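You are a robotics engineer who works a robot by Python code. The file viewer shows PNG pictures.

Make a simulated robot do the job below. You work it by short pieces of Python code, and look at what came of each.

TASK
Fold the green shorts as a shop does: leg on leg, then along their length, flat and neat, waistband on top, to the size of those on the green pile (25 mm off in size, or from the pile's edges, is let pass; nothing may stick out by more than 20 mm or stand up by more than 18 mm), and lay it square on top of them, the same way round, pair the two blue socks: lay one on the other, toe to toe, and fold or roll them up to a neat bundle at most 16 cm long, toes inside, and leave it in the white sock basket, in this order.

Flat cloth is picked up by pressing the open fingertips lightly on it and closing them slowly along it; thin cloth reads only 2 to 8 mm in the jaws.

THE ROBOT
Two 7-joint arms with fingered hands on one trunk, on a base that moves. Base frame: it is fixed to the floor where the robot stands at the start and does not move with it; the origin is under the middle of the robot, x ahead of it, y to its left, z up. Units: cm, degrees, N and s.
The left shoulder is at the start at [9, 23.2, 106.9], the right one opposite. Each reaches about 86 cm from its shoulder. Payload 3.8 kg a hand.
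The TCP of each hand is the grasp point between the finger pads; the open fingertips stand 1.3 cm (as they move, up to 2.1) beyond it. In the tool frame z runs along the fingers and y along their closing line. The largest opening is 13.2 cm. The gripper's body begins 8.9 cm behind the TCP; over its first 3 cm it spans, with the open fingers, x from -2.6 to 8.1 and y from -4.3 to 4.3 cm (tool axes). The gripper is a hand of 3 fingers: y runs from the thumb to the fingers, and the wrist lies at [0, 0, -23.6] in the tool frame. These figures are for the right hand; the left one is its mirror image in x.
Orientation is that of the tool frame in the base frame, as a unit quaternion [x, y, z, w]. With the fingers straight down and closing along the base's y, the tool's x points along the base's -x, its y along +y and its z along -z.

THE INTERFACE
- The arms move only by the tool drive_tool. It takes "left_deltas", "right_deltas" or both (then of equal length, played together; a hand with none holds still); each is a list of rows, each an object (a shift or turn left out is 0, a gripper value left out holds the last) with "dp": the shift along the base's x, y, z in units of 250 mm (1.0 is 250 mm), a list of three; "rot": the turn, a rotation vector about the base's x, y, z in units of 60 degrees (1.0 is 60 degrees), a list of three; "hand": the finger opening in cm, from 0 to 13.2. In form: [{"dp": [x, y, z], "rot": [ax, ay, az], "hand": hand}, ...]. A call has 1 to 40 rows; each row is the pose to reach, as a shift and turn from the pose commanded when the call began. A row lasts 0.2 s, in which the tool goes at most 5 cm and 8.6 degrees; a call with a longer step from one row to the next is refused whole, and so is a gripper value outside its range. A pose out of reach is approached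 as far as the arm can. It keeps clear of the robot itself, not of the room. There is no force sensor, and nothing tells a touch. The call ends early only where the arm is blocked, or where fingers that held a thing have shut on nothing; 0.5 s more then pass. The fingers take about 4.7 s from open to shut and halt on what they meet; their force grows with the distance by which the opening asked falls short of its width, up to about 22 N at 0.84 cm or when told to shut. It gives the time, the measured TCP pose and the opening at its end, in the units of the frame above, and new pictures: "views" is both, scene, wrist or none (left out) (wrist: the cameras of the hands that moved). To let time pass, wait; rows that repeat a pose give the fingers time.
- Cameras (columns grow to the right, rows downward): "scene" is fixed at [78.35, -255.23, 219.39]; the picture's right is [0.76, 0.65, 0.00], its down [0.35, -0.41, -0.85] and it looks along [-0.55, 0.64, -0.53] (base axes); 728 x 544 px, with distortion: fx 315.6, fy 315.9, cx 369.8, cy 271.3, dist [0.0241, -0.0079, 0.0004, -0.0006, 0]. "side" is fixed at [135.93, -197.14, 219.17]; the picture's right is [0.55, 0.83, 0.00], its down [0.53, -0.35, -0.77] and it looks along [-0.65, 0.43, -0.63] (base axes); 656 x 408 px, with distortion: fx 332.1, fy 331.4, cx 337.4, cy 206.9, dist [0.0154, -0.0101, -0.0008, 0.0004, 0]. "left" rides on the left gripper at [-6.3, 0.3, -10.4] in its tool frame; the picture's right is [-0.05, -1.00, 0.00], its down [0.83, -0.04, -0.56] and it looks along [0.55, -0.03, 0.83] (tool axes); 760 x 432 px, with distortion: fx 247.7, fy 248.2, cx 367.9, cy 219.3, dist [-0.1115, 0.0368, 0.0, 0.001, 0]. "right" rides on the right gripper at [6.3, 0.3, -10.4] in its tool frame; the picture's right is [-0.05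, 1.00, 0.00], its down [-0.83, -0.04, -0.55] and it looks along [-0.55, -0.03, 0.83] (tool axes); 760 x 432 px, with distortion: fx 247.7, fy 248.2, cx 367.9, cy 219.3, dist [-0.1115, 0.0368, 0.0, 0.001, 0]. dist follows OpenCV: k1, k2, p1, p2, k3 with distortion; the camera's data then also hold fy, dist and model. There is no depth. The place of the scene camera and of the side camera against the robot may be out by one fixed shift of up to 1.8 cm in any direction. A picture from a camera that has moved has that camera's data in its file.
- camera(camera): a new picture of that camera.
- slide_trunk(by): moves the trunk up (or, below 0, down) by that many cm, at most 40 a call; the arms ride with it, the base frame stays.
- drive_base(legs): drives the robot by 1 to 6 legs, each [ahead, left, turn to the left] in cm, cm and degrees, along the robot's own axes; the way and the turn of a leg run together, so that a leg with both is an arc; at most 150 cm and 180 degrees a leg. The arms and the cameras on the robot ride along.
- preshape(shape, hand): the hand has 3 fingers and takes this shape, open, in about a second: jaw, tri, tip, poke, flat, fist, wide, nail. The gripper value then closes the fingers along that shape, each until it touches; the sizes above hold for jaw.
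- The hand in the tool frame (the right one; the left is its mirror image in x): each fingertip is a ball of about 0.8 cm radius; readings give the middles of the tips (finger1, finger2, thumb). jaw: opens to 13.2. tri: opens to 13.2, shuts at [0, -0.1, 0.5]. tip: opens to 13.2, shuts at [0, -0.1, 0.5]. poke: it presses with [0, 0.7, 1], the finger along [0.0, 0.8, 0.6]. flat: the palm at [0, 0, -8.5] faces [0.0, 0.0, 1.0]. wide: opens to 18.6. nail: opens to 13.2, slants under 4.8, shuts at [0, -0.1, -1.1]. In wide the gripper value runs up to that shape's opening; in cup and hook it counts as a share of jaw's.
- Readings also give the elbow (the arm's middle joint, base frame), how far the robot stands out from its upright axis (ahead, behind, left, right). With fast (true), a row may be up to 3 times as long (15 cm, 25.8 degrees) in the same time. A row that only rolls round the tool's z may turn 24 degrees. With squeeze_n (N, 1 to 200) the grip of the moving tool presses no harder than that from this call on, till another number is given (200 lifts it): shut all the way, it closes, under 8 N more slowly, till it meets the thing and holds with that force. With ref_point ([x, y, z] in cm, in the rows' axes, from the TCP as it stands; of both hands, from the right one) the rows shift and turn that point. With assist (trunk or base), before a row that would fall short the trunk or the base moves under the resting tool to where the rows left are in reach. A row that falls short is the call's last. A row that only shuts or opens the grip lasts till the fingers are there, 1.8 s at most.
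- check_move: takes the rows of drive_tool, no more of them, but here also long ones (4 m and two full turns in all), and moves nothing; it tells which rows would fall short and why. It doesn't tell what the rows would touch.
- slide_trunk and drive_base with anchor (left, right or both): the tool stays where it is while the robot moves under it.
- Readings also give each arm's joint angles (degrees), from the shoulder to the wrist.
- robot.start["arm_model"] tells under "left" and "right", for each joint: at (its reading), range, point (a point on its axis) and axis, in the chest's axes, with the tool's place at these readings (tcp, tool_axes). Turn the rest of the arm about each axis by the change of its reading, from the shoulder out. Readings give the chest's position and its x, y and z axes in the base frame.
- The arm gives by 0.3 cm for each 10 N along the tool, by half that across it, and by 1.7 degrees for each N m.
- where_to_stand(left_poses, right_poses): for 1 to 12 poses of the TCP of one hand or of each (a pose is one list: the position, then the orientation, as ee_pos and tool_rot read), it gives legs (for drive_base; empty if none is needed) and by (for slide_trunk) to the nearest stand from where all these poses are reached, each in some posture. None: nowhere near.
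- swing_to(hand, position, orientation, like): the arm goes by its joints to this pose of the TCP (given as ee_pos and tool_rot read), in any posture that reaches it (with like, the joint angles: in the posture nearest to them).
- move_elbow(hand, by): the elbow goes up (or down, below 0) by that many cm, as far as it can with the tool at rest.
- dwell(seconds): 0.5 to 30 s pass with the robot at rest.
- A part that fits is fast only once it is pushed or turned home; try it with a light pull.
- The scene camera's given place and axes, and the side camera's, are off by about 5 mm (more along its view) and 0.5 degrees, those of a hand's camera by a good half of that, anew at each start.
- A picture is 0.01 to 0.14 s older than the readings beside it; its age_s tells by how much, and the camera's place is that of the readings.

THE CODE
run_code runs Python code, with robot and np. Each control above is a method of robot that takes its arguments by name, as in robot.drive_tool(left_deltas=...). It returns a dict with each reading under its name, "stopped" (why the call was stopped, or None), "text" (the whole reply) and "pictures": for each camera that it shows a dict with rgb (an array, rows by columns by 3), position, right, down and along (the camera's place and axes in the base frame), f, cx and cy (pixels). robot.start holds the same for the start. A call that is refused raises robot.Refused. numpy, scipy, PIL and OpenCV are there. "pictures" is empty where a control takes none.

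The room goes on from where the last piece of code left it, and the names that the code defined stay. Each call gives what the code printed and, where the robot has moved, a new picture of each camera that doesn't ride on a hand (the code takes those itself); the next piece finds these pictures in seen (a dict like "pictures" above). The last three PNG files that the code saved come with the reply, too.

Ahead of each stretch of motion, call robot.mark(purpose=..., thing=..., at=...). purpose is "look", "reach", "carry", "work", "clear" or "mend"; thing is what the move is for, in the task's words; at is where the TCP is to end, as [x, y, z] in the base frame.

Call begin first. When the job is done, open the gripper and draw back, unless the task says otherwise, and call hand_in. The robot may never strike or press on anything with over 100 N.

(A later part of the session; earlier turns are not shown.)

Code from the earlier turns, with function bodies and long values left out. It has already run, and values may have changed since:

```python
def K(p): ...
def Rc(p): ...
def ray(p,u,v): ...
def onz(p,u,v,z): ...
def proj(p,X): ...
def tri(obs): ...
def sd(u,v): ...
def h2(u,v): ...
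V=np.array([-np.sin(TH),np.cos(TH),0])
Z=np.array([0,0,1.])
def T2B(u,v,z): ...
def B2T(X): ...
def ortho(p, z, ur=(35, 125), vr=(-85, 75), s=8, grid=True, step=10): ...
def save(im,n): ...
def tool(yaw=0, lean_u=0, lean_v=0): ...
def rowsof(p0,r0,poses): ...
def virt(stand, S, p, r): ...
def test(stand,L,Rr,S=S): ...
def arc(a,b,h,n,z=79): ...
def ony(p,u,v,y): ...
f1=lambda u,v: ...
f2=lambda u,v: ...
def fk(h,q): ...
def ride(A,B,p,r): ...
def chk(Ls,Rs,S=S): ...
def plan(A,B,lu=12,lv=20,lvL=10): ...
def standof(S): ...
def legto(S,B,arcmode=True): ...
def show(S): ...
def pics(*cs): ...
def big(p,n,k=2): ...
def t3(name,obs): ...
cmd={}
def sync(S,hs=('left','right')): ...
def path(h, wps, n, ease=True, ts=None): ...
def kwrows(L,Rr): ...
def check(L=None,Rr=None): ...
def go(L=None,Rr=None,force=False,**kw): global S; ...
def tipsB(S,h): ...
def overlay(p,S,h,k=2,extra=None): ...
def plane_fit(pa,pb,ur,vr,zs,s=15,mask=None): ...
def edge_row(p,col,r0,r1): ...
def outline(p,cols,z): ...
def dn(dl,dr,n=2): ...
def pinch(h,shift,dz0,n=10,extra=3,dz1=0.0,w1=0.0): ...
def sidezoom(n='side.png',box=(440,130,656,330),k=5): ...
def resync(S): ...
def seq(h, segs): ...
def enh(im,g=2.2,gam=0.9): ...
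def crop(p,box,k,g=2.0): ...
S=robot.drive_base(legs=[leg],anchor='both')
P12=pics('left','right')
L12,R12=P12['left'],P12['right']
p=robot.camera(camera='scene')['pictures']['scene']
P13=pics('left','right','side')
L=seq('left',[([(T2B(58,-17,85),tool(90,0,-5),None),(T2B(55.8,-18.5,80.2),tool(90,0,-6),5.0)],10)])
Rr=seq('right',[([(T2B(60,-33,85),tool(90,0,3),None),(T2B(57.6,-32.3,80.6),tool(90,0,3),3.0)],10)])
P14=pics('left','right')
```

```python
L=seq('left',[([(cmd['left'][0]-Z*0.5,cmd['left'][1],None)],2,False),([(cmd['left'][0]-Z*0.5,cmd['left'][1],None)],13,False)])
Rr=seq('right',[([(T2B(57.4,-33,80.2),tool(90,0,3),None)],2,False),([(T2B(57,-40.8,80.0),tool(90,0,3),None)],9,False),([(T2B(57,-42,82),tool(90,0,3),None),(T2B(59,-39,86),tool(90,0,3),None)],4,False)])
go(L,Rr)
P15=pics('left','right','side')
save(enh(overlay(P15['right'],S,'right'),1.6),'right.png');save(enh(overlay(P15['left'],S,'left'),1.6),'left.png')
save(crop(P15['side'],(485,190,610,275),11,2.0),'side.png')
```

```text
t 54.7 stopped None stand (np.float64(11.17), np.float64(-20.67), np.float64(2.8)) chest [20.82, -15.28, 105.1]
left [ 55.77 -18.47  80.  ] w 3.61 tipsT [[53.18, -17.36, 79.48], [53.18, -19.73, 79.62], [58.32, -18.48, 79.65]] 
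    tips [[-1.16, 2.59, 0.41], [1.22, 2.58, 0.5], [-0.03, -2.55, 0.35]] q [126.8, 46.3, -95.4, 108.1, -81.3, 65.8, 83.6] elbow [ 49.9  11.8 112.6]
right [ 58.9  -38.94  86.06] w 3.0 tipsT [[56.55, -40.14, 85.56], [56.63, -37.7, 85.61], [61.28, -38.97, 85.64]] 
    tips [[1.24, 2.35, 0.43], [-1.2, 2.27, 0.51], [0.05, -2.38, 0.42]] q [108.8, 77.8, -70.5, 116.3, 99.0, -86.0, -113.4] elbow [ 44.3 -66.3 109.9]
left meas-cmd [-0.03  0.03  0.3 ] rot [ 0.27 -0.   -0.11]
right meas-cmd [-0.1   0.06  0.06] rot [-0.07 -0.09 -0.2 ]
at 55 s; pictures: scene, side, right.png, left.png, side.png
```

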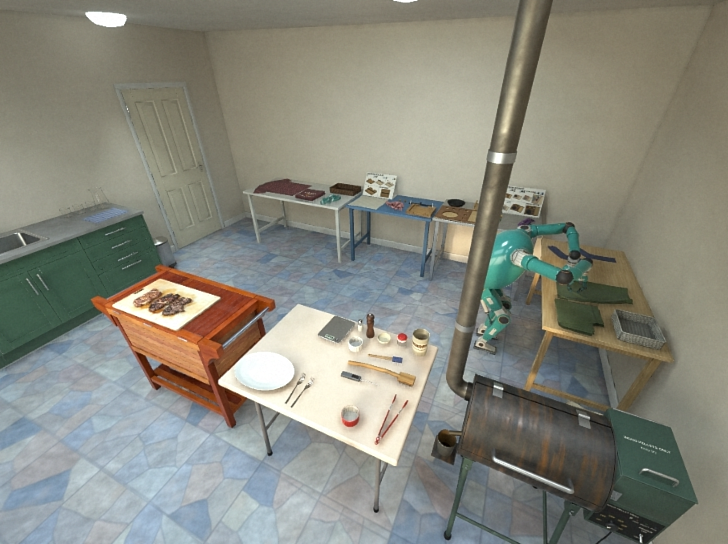

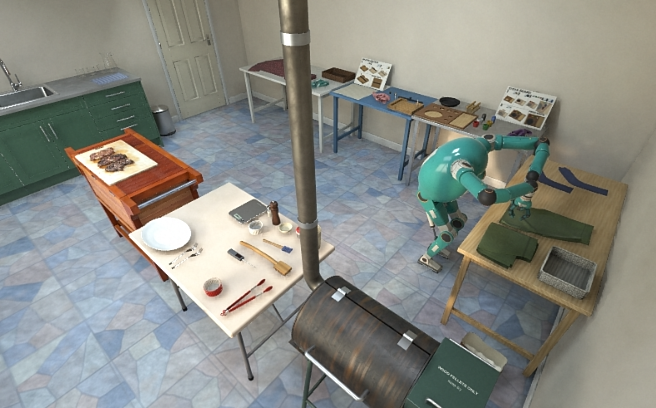

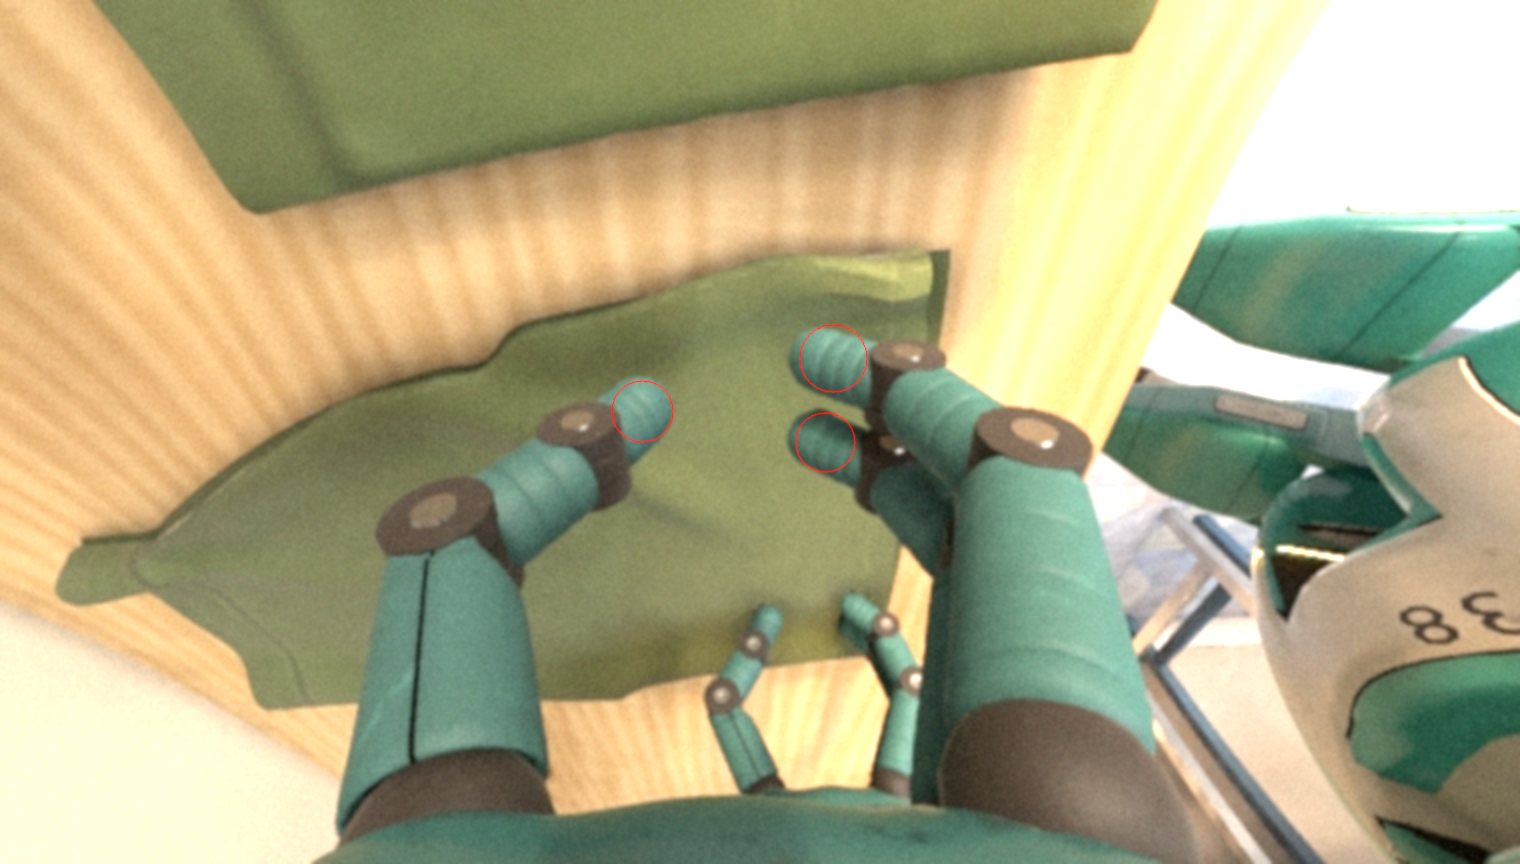

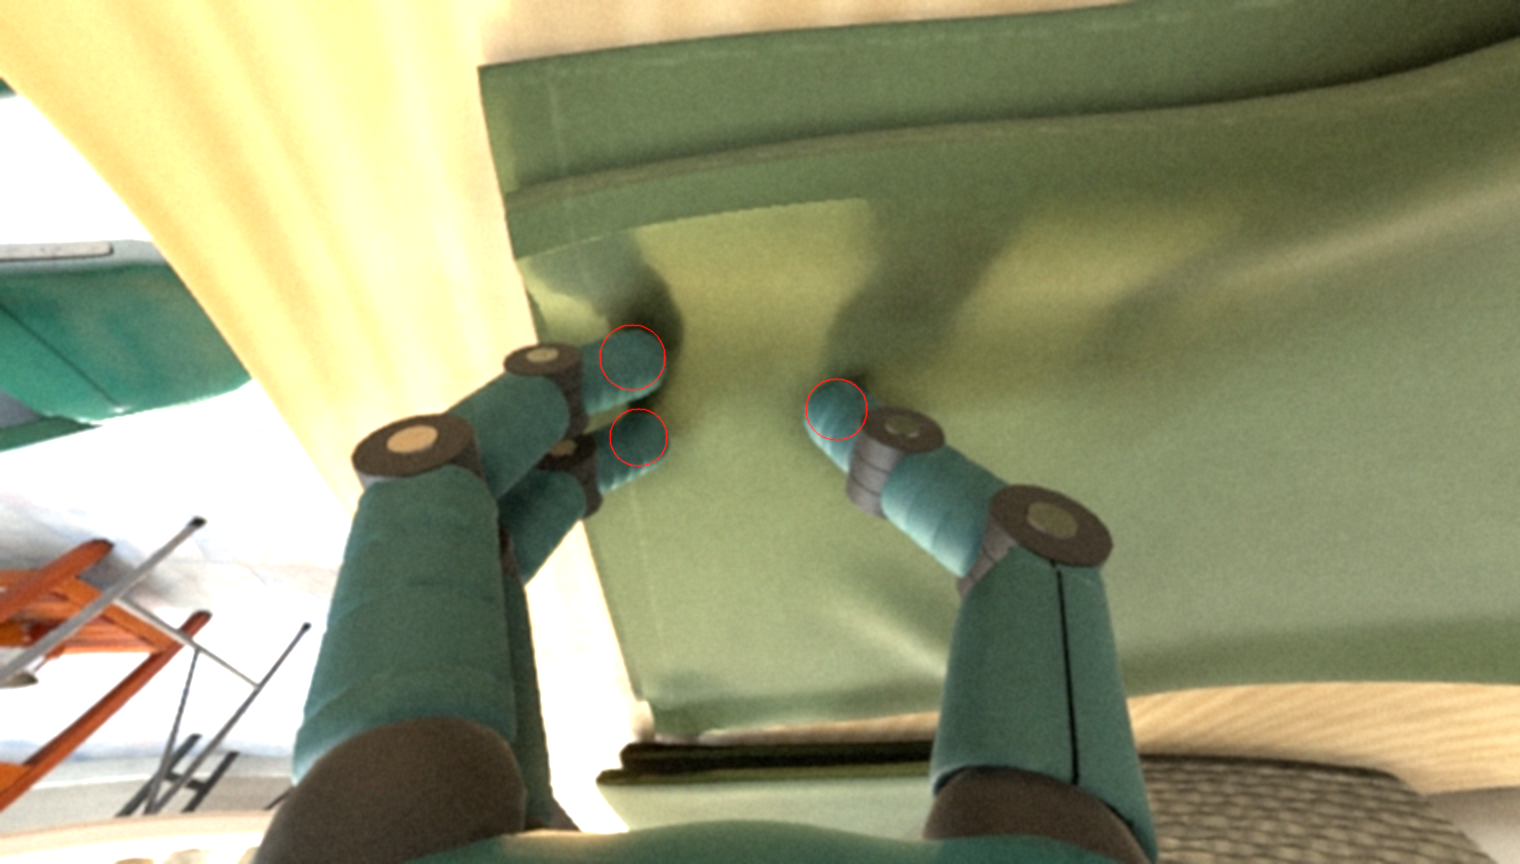

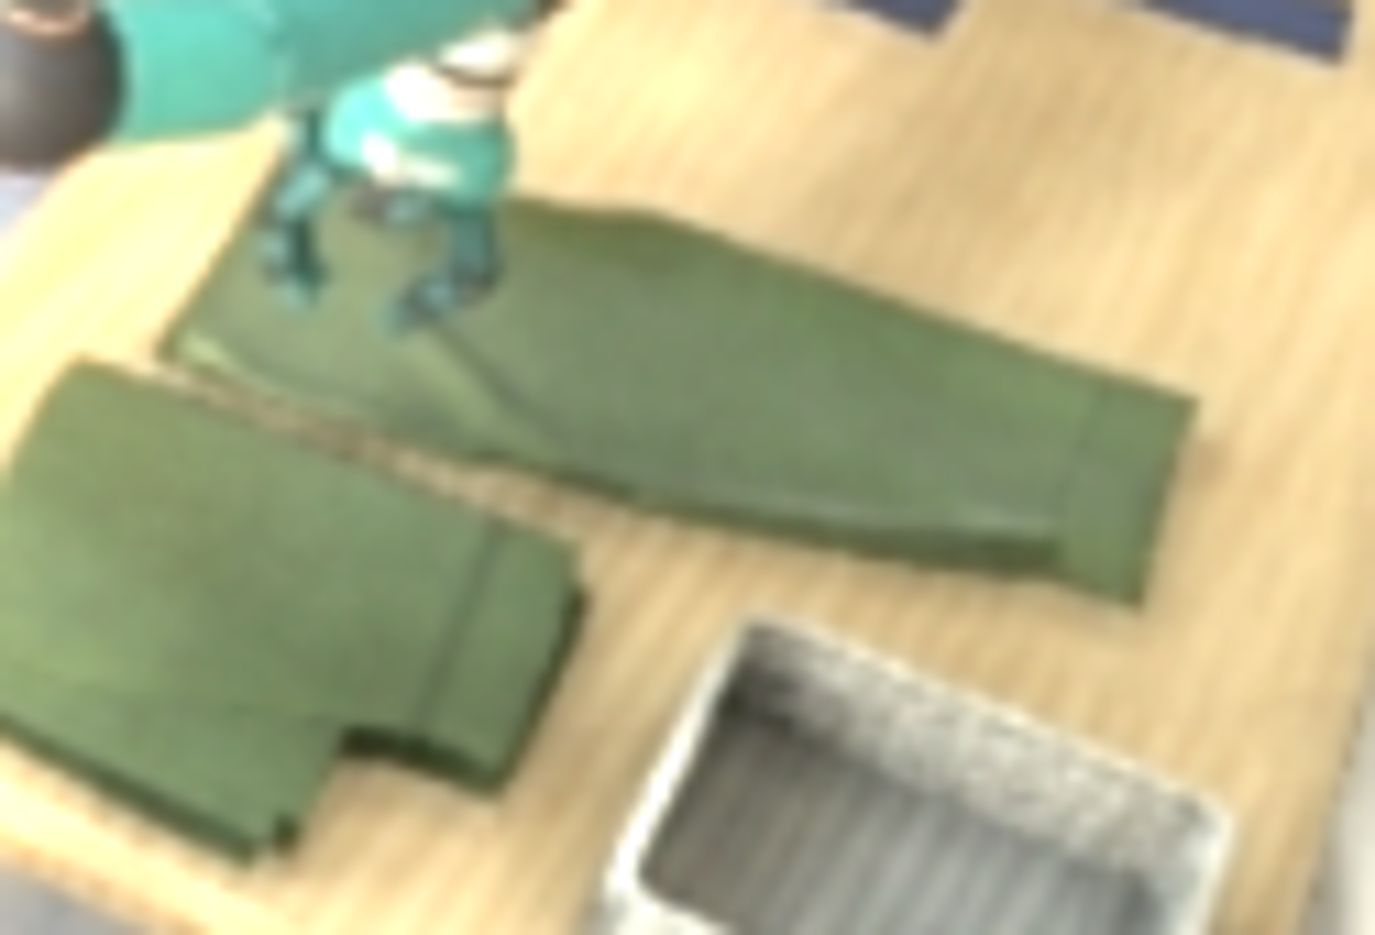

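```python
robot.mark(purpose='reach',thing='green shorts',at=T2B(70.5,-33.2,79.6).tolist())
L=seq('left',[([(T2B(56.5,-18,83),tool(90,0,-5),5.0),(T2B(64,-15,85),tool(90,0,-2),6.2),(T2B(70.2,-12.9,83),tool(90),7.0),(T2B(70.5,-12.8,79.85),tool(90),None)],15,True,[.18,.45,.72,1])])
Rr=seq('right',[([(T2B(65,-35.5,86),tool(90,0,1),5.5),(T2B(70.2,-33.3,83),tool(90),7.0),(T2B(70.5,-33.2,79.6),tool(90),None)],15,True,[.35,.7,1])])
go(L,Rr)
P16=pics('left','right')
save(enh(overlay(P16['right'],S,'right'),1.6),'right.png');save(enh(overlay(P16['left'],S,'left'),1.6),'left.png')
```

```text
t 58.2 stopped None stand (np.float64(11.17), np.float64(-20.67), np.float64(2.8)) chest [20.84, -15.26, 105.04]
left [ 70.44 -12.74  80.04] w 6.88 tipsT [[66.12, -11.59, 79.64], [66.16, -13.94, 79.58], [74.82, -12.75, 79.63]] 
    tips [[-1.15, 4.33, 0.4], [1.2, 4.28, 0.46], [0.0, -4.38, 0.41]] q [124.1, 40.3, -95.9, 72.6, -75.2, 75.7, 53.6] elbow [ 51.    9.  110.3]
right [ 70.41 -33.14  79.7 ] w 6.88 tipsT [[66.15, -34.28, 79.19], [66.29, -31.97, 79.15], [74.84, -33.18, 79.29]] 
    tips [[1.14, 4.26, 0.5], [-1.17, 4.12, 0.55], [0.04, -4.43, 0.42]] q [109.7, 54.9, -77.0, 84.0, 91.7, -84.8, -123.8] elbow [ 51.4 -56.2 105.8]
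left meas-cmd [-0.06  0.06  0.19] rot [ 0.    0.   -0.04]
right meas-cmd [-0.09  0.06  0.1 ] rot [ 0.23 -0.11 -0.04]
at 58 s; pictures: scene, side, right.png, left.png
```

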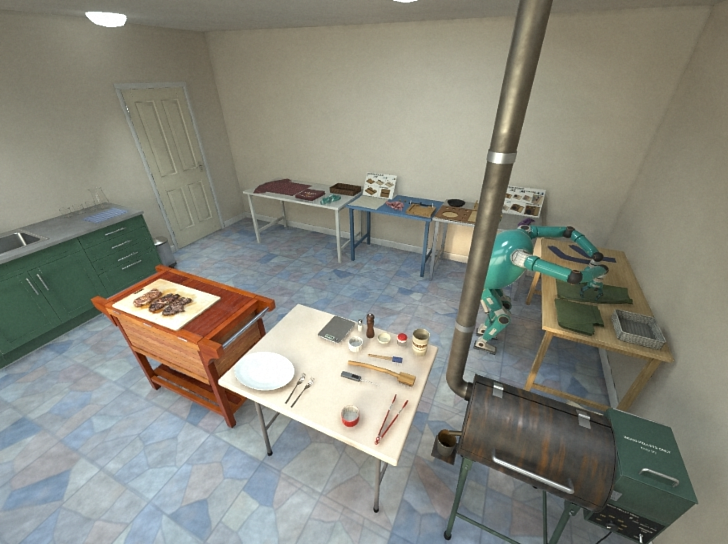

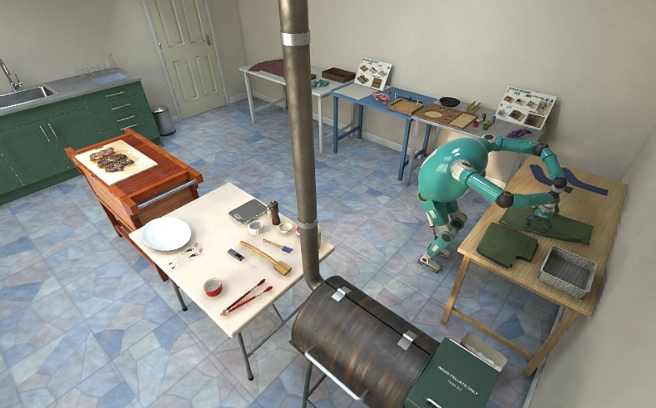

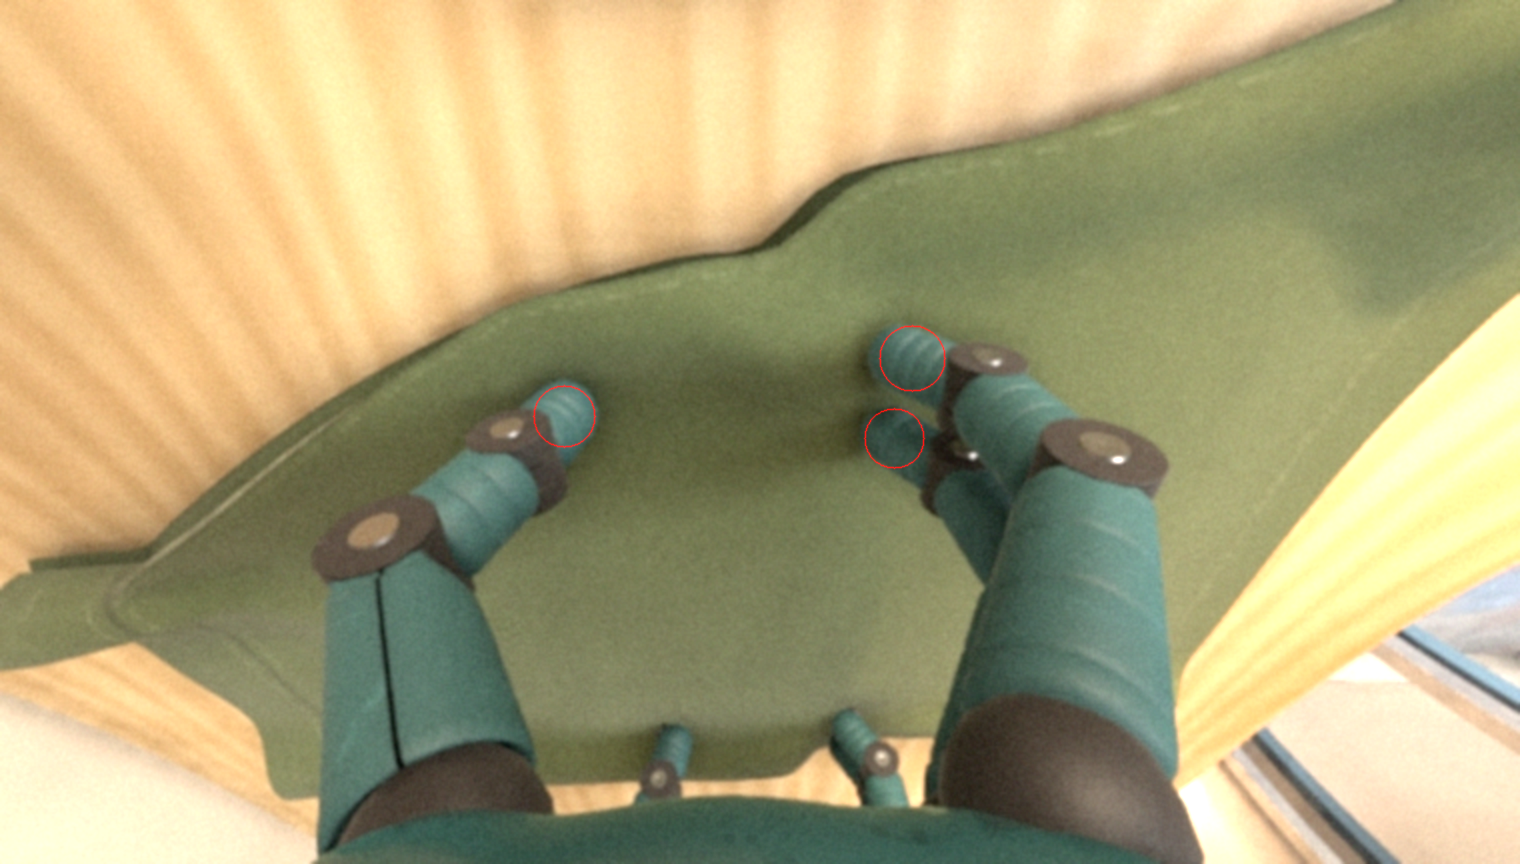

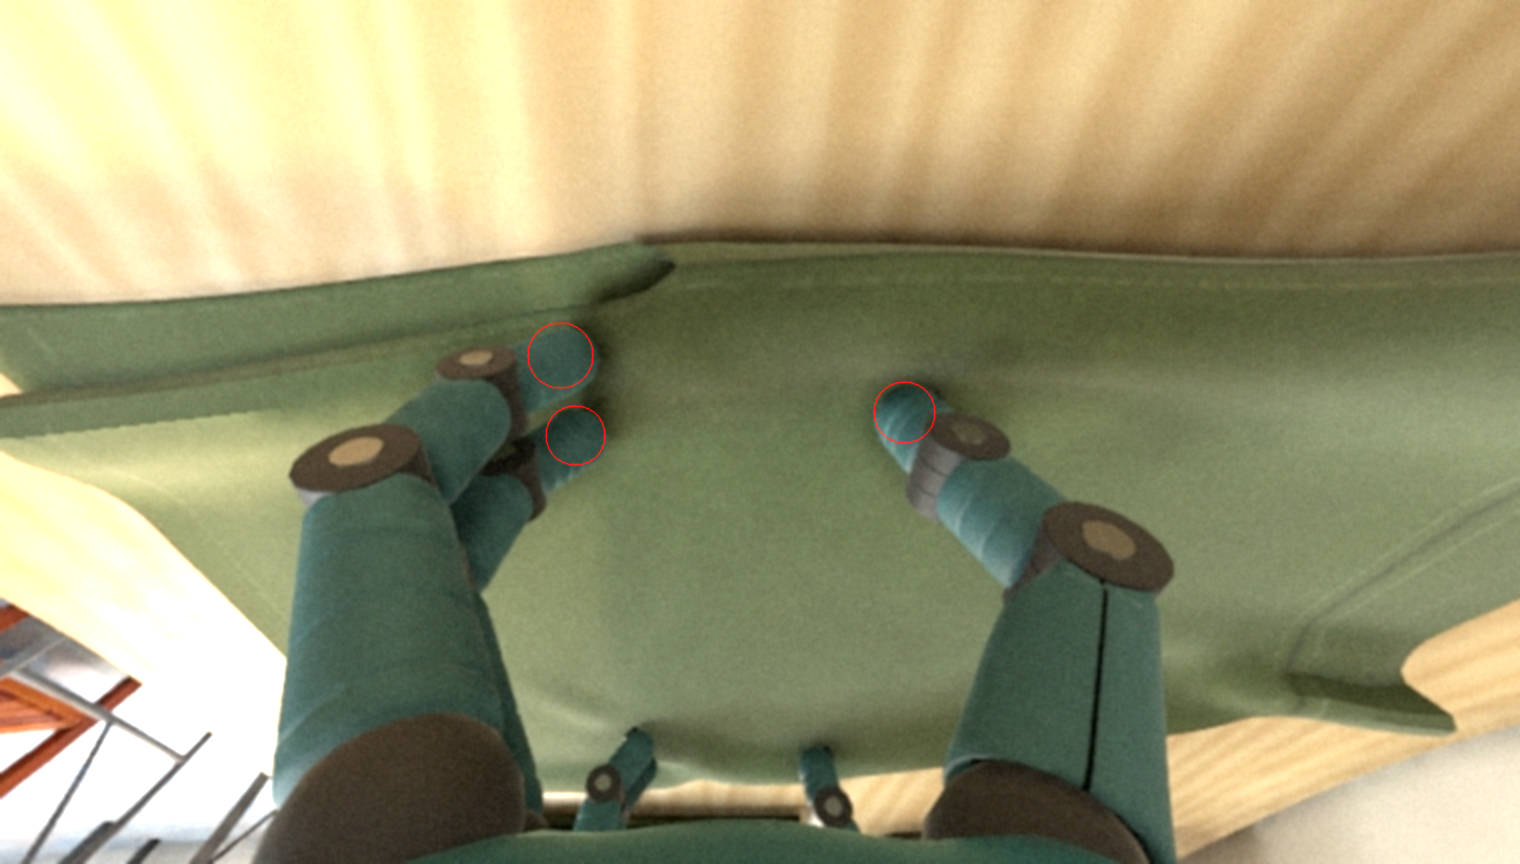

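```python
go(pinch('left',0*V,-0.12,n=17,extra=2,dz1=-0.1),pinch('right',0*V,-0.22,n=17,extra=2,dz1=-0.1))
P17=pics('left','right','side')
save(enh(overlay(P17['right'],S,'right'),1.6),'right.png');save(enh(overlay(P17['left'],S,'left'),1.6),'left.png')
save(crop(P17['side'],(485,190,610,275),11,2.0),'side.png')
```

```text
t 64.2 stopped None stand (np.float64(11.17), np.float64(-20.67), np.float64(2.8)) chest [20.81, -15.29, 105.04]
left [ 70.49 -12.87  80.04] w 1.48 tipsT [[69.4, -11.69, 79.71], [69.49, -14.11, 79.75], [71.62, -12.87, 79.88]] 
    tips [[-1.18, 1.09, 0.32], [1.24, 1.0, 0.29], [0.0, -1.13, 0.17]] q [124.0, 40.2, -95.8, 72.6, -75.4, 75.5, 53.6] elbow [ 50.9   9.  110.2]
right [ 70.39 -33.12  79.45] w 0.68 tipsT [[69.72, -34.28, 79.12], [69.61, -31.9, 79.11], [70.96, -33.13, 79.31]] 
    tips [[1.16, 0.67, 0.32], [-1.22, 0.79, 0.34], [0.01, -0.57, 0.14]] q [109.4, 54.8, -77.0, 83.9, 91.5, -84.6, -123.9] elbow [ 51.4 -56.1 105.7]
left meas-cmd [-0.01 -0.07  0.41] rot [-0.05 -0.32 -0.04]
right meas-cmd [-0.11  0.08  0.17] rot [ 0.23 -0.11 -0.04]
at 64 s; pictures: scene, side, right.png, left.png, side.png
```

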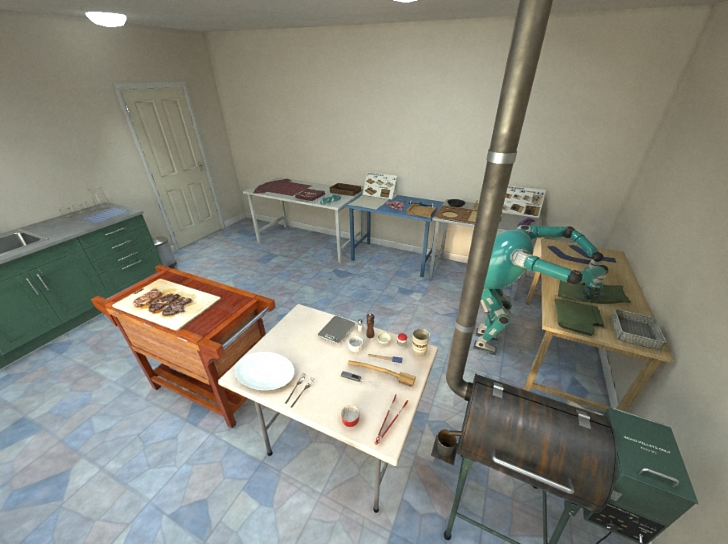

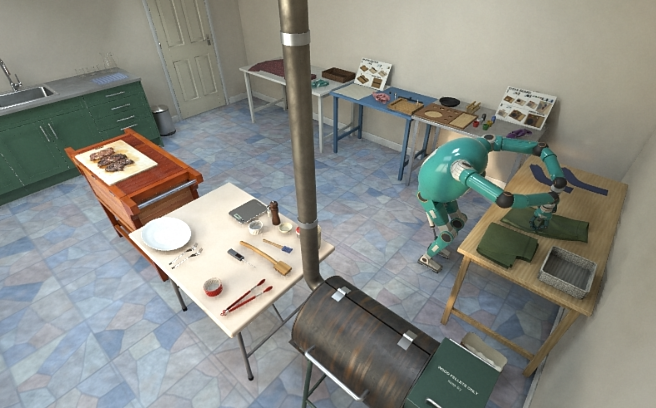

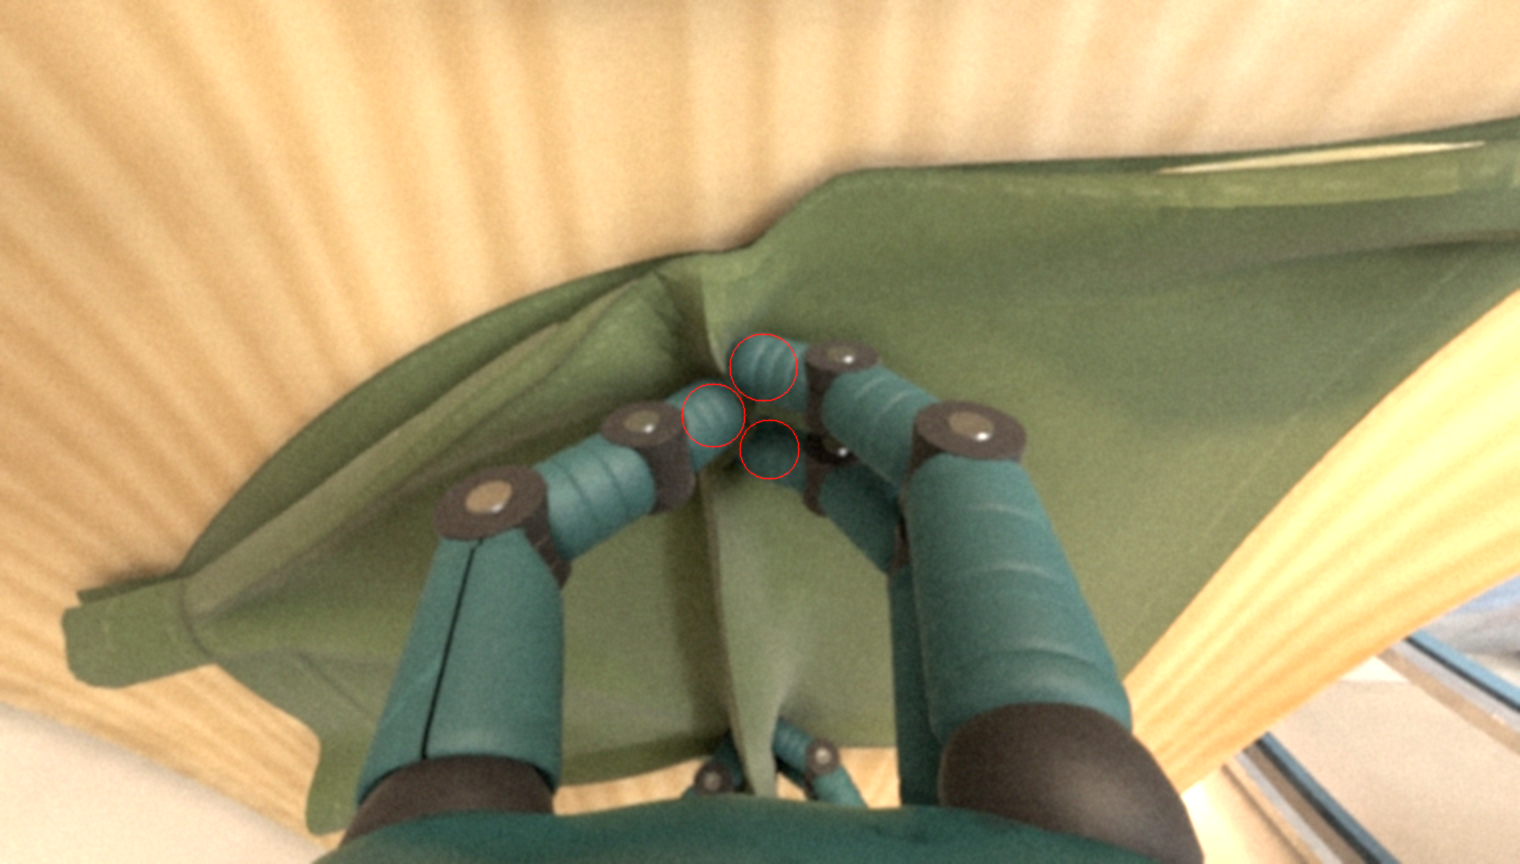

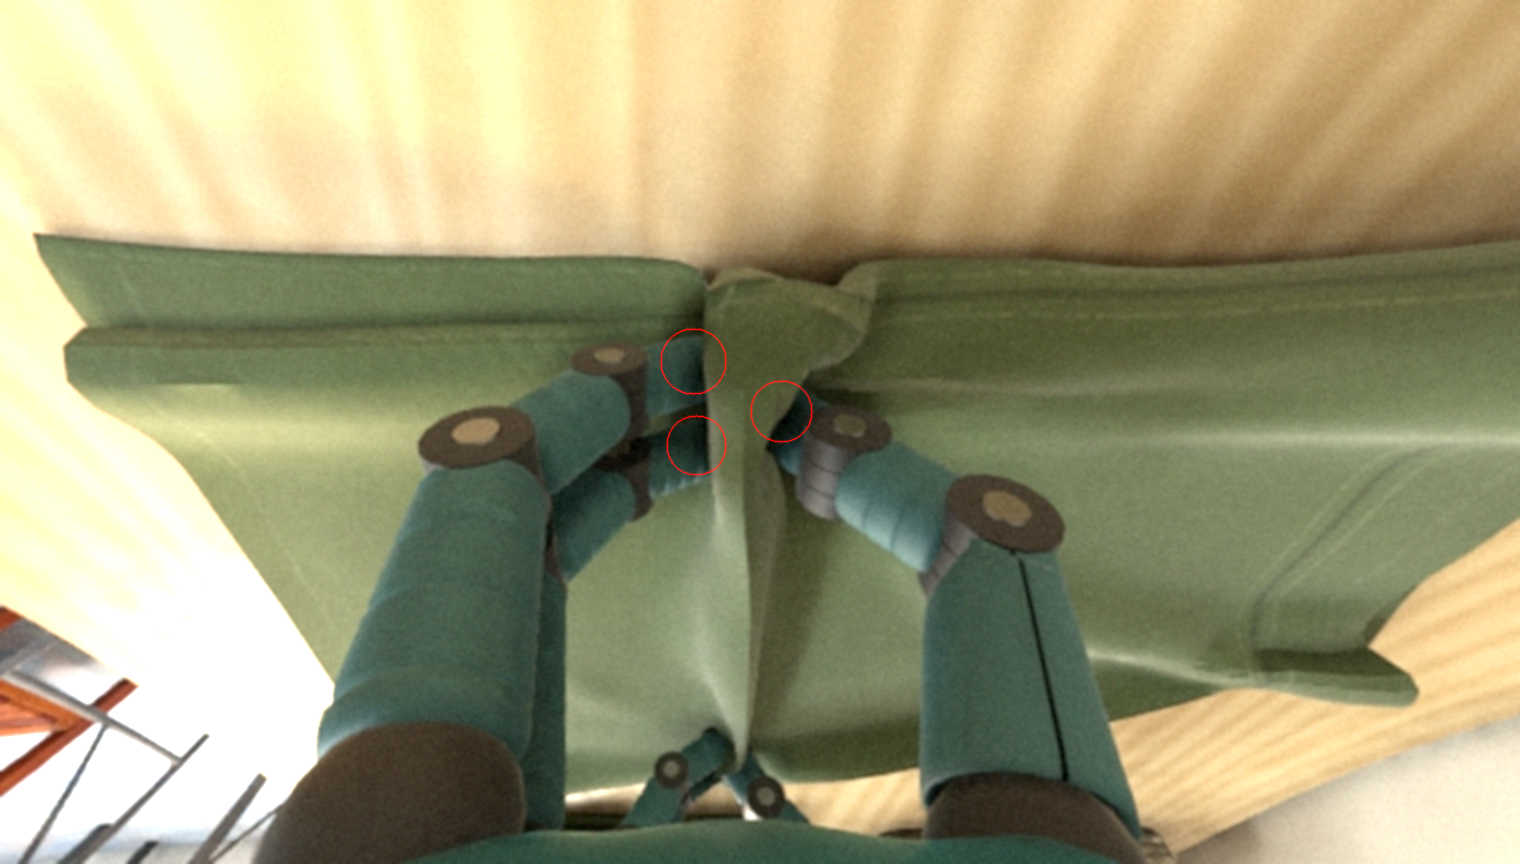

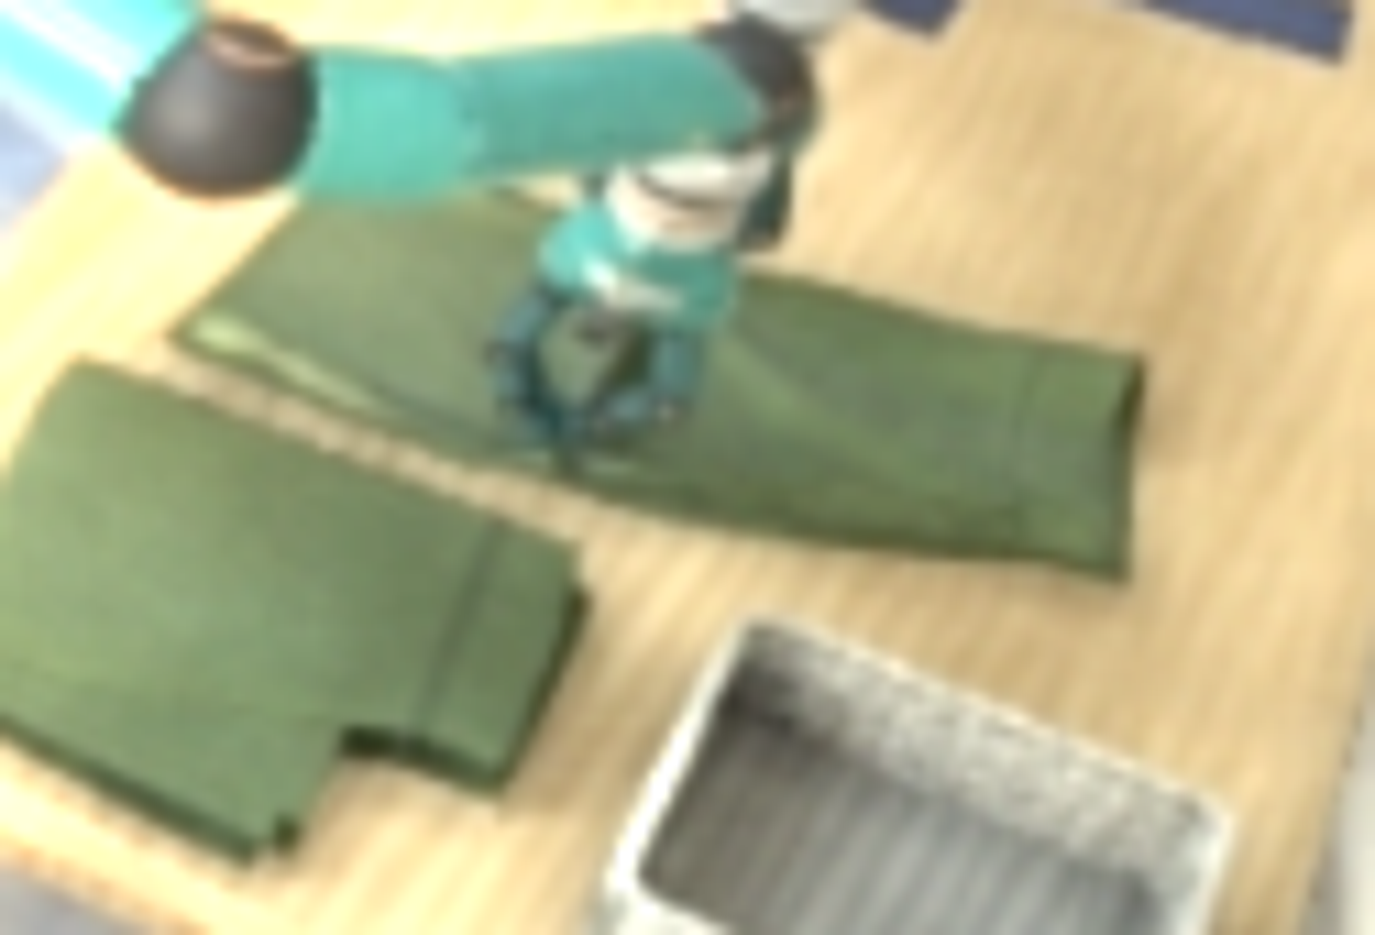

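```python
robot.mark(purpose='mend',thing='green shorts',at=T2B(70.3,-32.2,79.3).tolist())
rR=tool(90,-1)
Rr=seq('right',[([(T2B(70.4,-33,80.3),tool(90),1.5),(T2B(70.3,-32.4,81.6),rR,5.5),(T2B(70.3,-32.2,81),rR,7.5)],14,False,[.2,.72,1]),([(T2B(70.3,-32.2,78.95),rR,None)],4,True)])
go(None,Rr)
P18=pics('left','right')
save(enh(overlay(P18['right'],S,'right'),1.6),'right.png');save(enh(overlay(P18['left'],S,'left'),1.6),'left.png')
```

```text
t 68.4 stopped None stand (np.float64(11.17), np.float64(-20.67), np.float64(2.8)) chest [20.79, -15.26, 105.08]
left [ 70.47 -12.86  80.05] w 1.44 tipsT [[69.39, -11.68, 79.72], [69.48, -14.1, 79.76], [71.61, -12.86, 79.89]] 
    tips [[-1.18, 1.09, 0.32], [1.24, 1.0, 0.29], [0.0, -1.13, 0.17]] q [124.0, 40.2, -95.8, 72.6, -75.4, 75.5, 53.6] elbow [ 50.9   9.  110.2]
right [ 70.26 -32.18  79.28] w 7.41 tipsT [[65.74, -33.39, 78.85], [65.71, -30.96, 78.86], [74.91, -32.26, 78.83]] 
    tips [[1.21, 4.51, 0.49], [-1.21, 4.55, 0.47], [0.06, -4.65, 0.39]] q [109.3, 52.8, -76.4, 82.4, 91.4, -85.8, -123.5] elbow [ 51.8 -55.1 105.3]
right meas-cmd [-0.04  0.02  0.33] rot [-0.23 -0.31 -0.13]
at 68 s; pictures: scene, side, right.png, left.png
```

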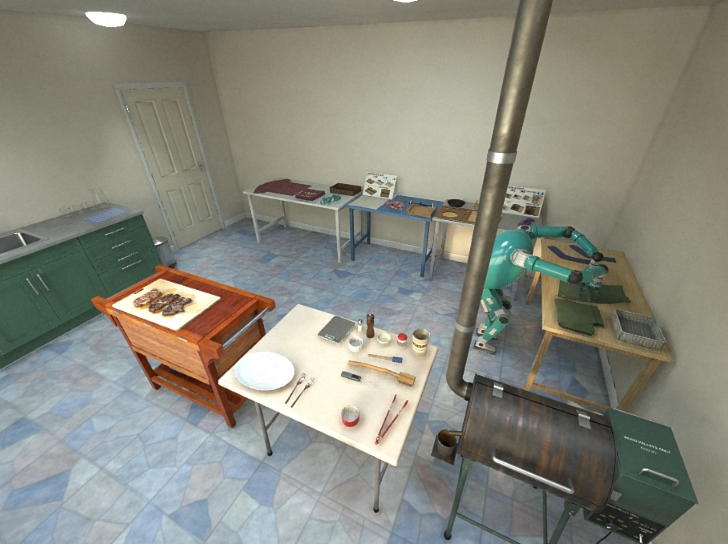

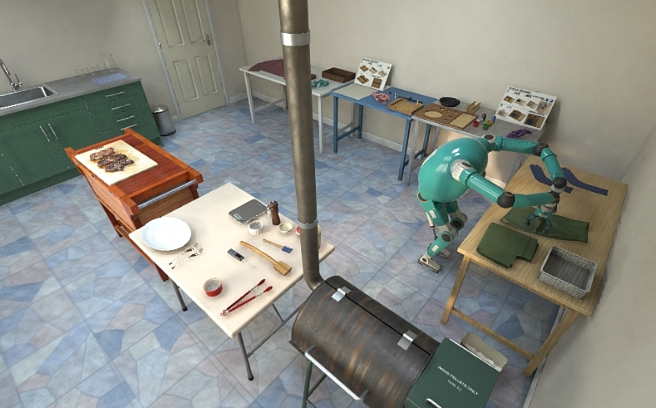

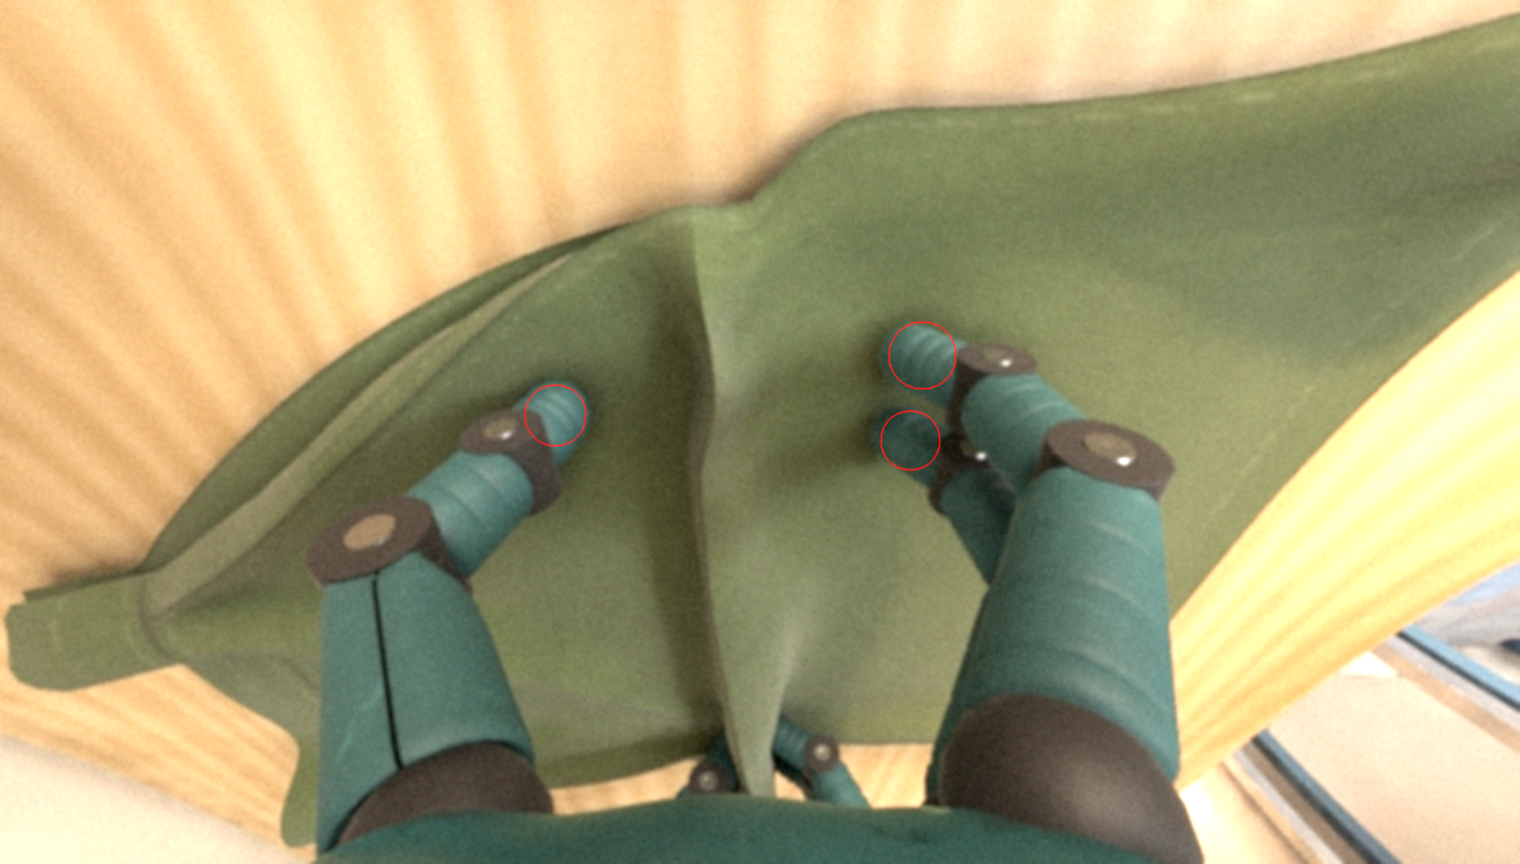

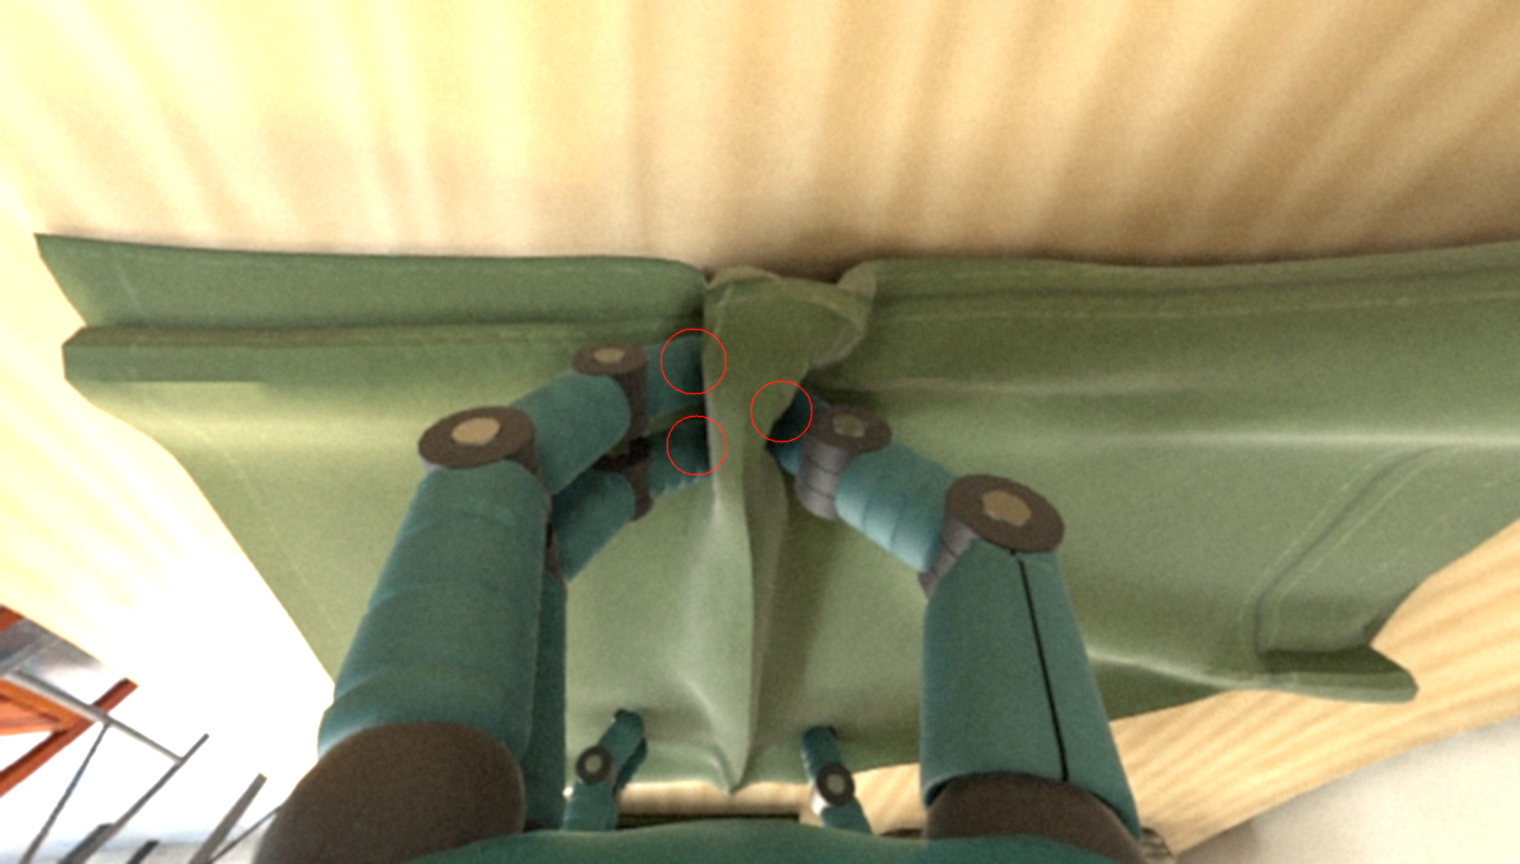

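```python
go(None,pinch('right',0*V,-0.15,n=18,extra=2,dz1=-0.1))
P19=pics('left','right','side')
save(enh(overlay(P19['right'],S,'right'),1.6),'right.png');save(enh(overlay(P19['left'],S,'left'),1.6),'left.png')
save(crop(P19['side'],(485,190,610,275),11,2.0),'side.png')
```

```text
t 73.7 stopped None stand (np.float64(11.17), np.float64(-20.67), np.float64(2.8)) chest [20.78, -15.25, 105.07]
left [ 70.47 -12.82  80.04] w 1.44 tipsT [[69.39, -11.64, 79.71], [69.47, -14.06, 79.75], [71.6, -12.83, 79.88]] 
    tips [[-1.18, 1.09, 0.32], [1.24, 1.0, 0.29], [0.0, -1.13, 0.17]] q [124.0, 40.2, -95.8, 72.6, -75.4, 75.5, 53.6] elbow [ 50.9   9.  110.2]
right [ 70.24 -32.08  79.15] w 1.41 tipsT [[69.07, -33.27, 78.85], [68.93, -30.91, 78.73], [71.27, -32.08, 78.99]] 
    tips [[1.19, 1.16, 0.31], [-1.17, 1.3, 0.43], [0.0, -1.03, 0.15]] q [109.1, 52.7, -76.4, 82.5, 91.3, -85.6, -123.5] elbow [ 51.8 -55.1 105.2]
right meas-cmd [-0.06  0.12  0.45] rot [-0.07 -0.34 -0.04]
at 74 s; pictures: scene, side, right.png, left.png, side.png
```

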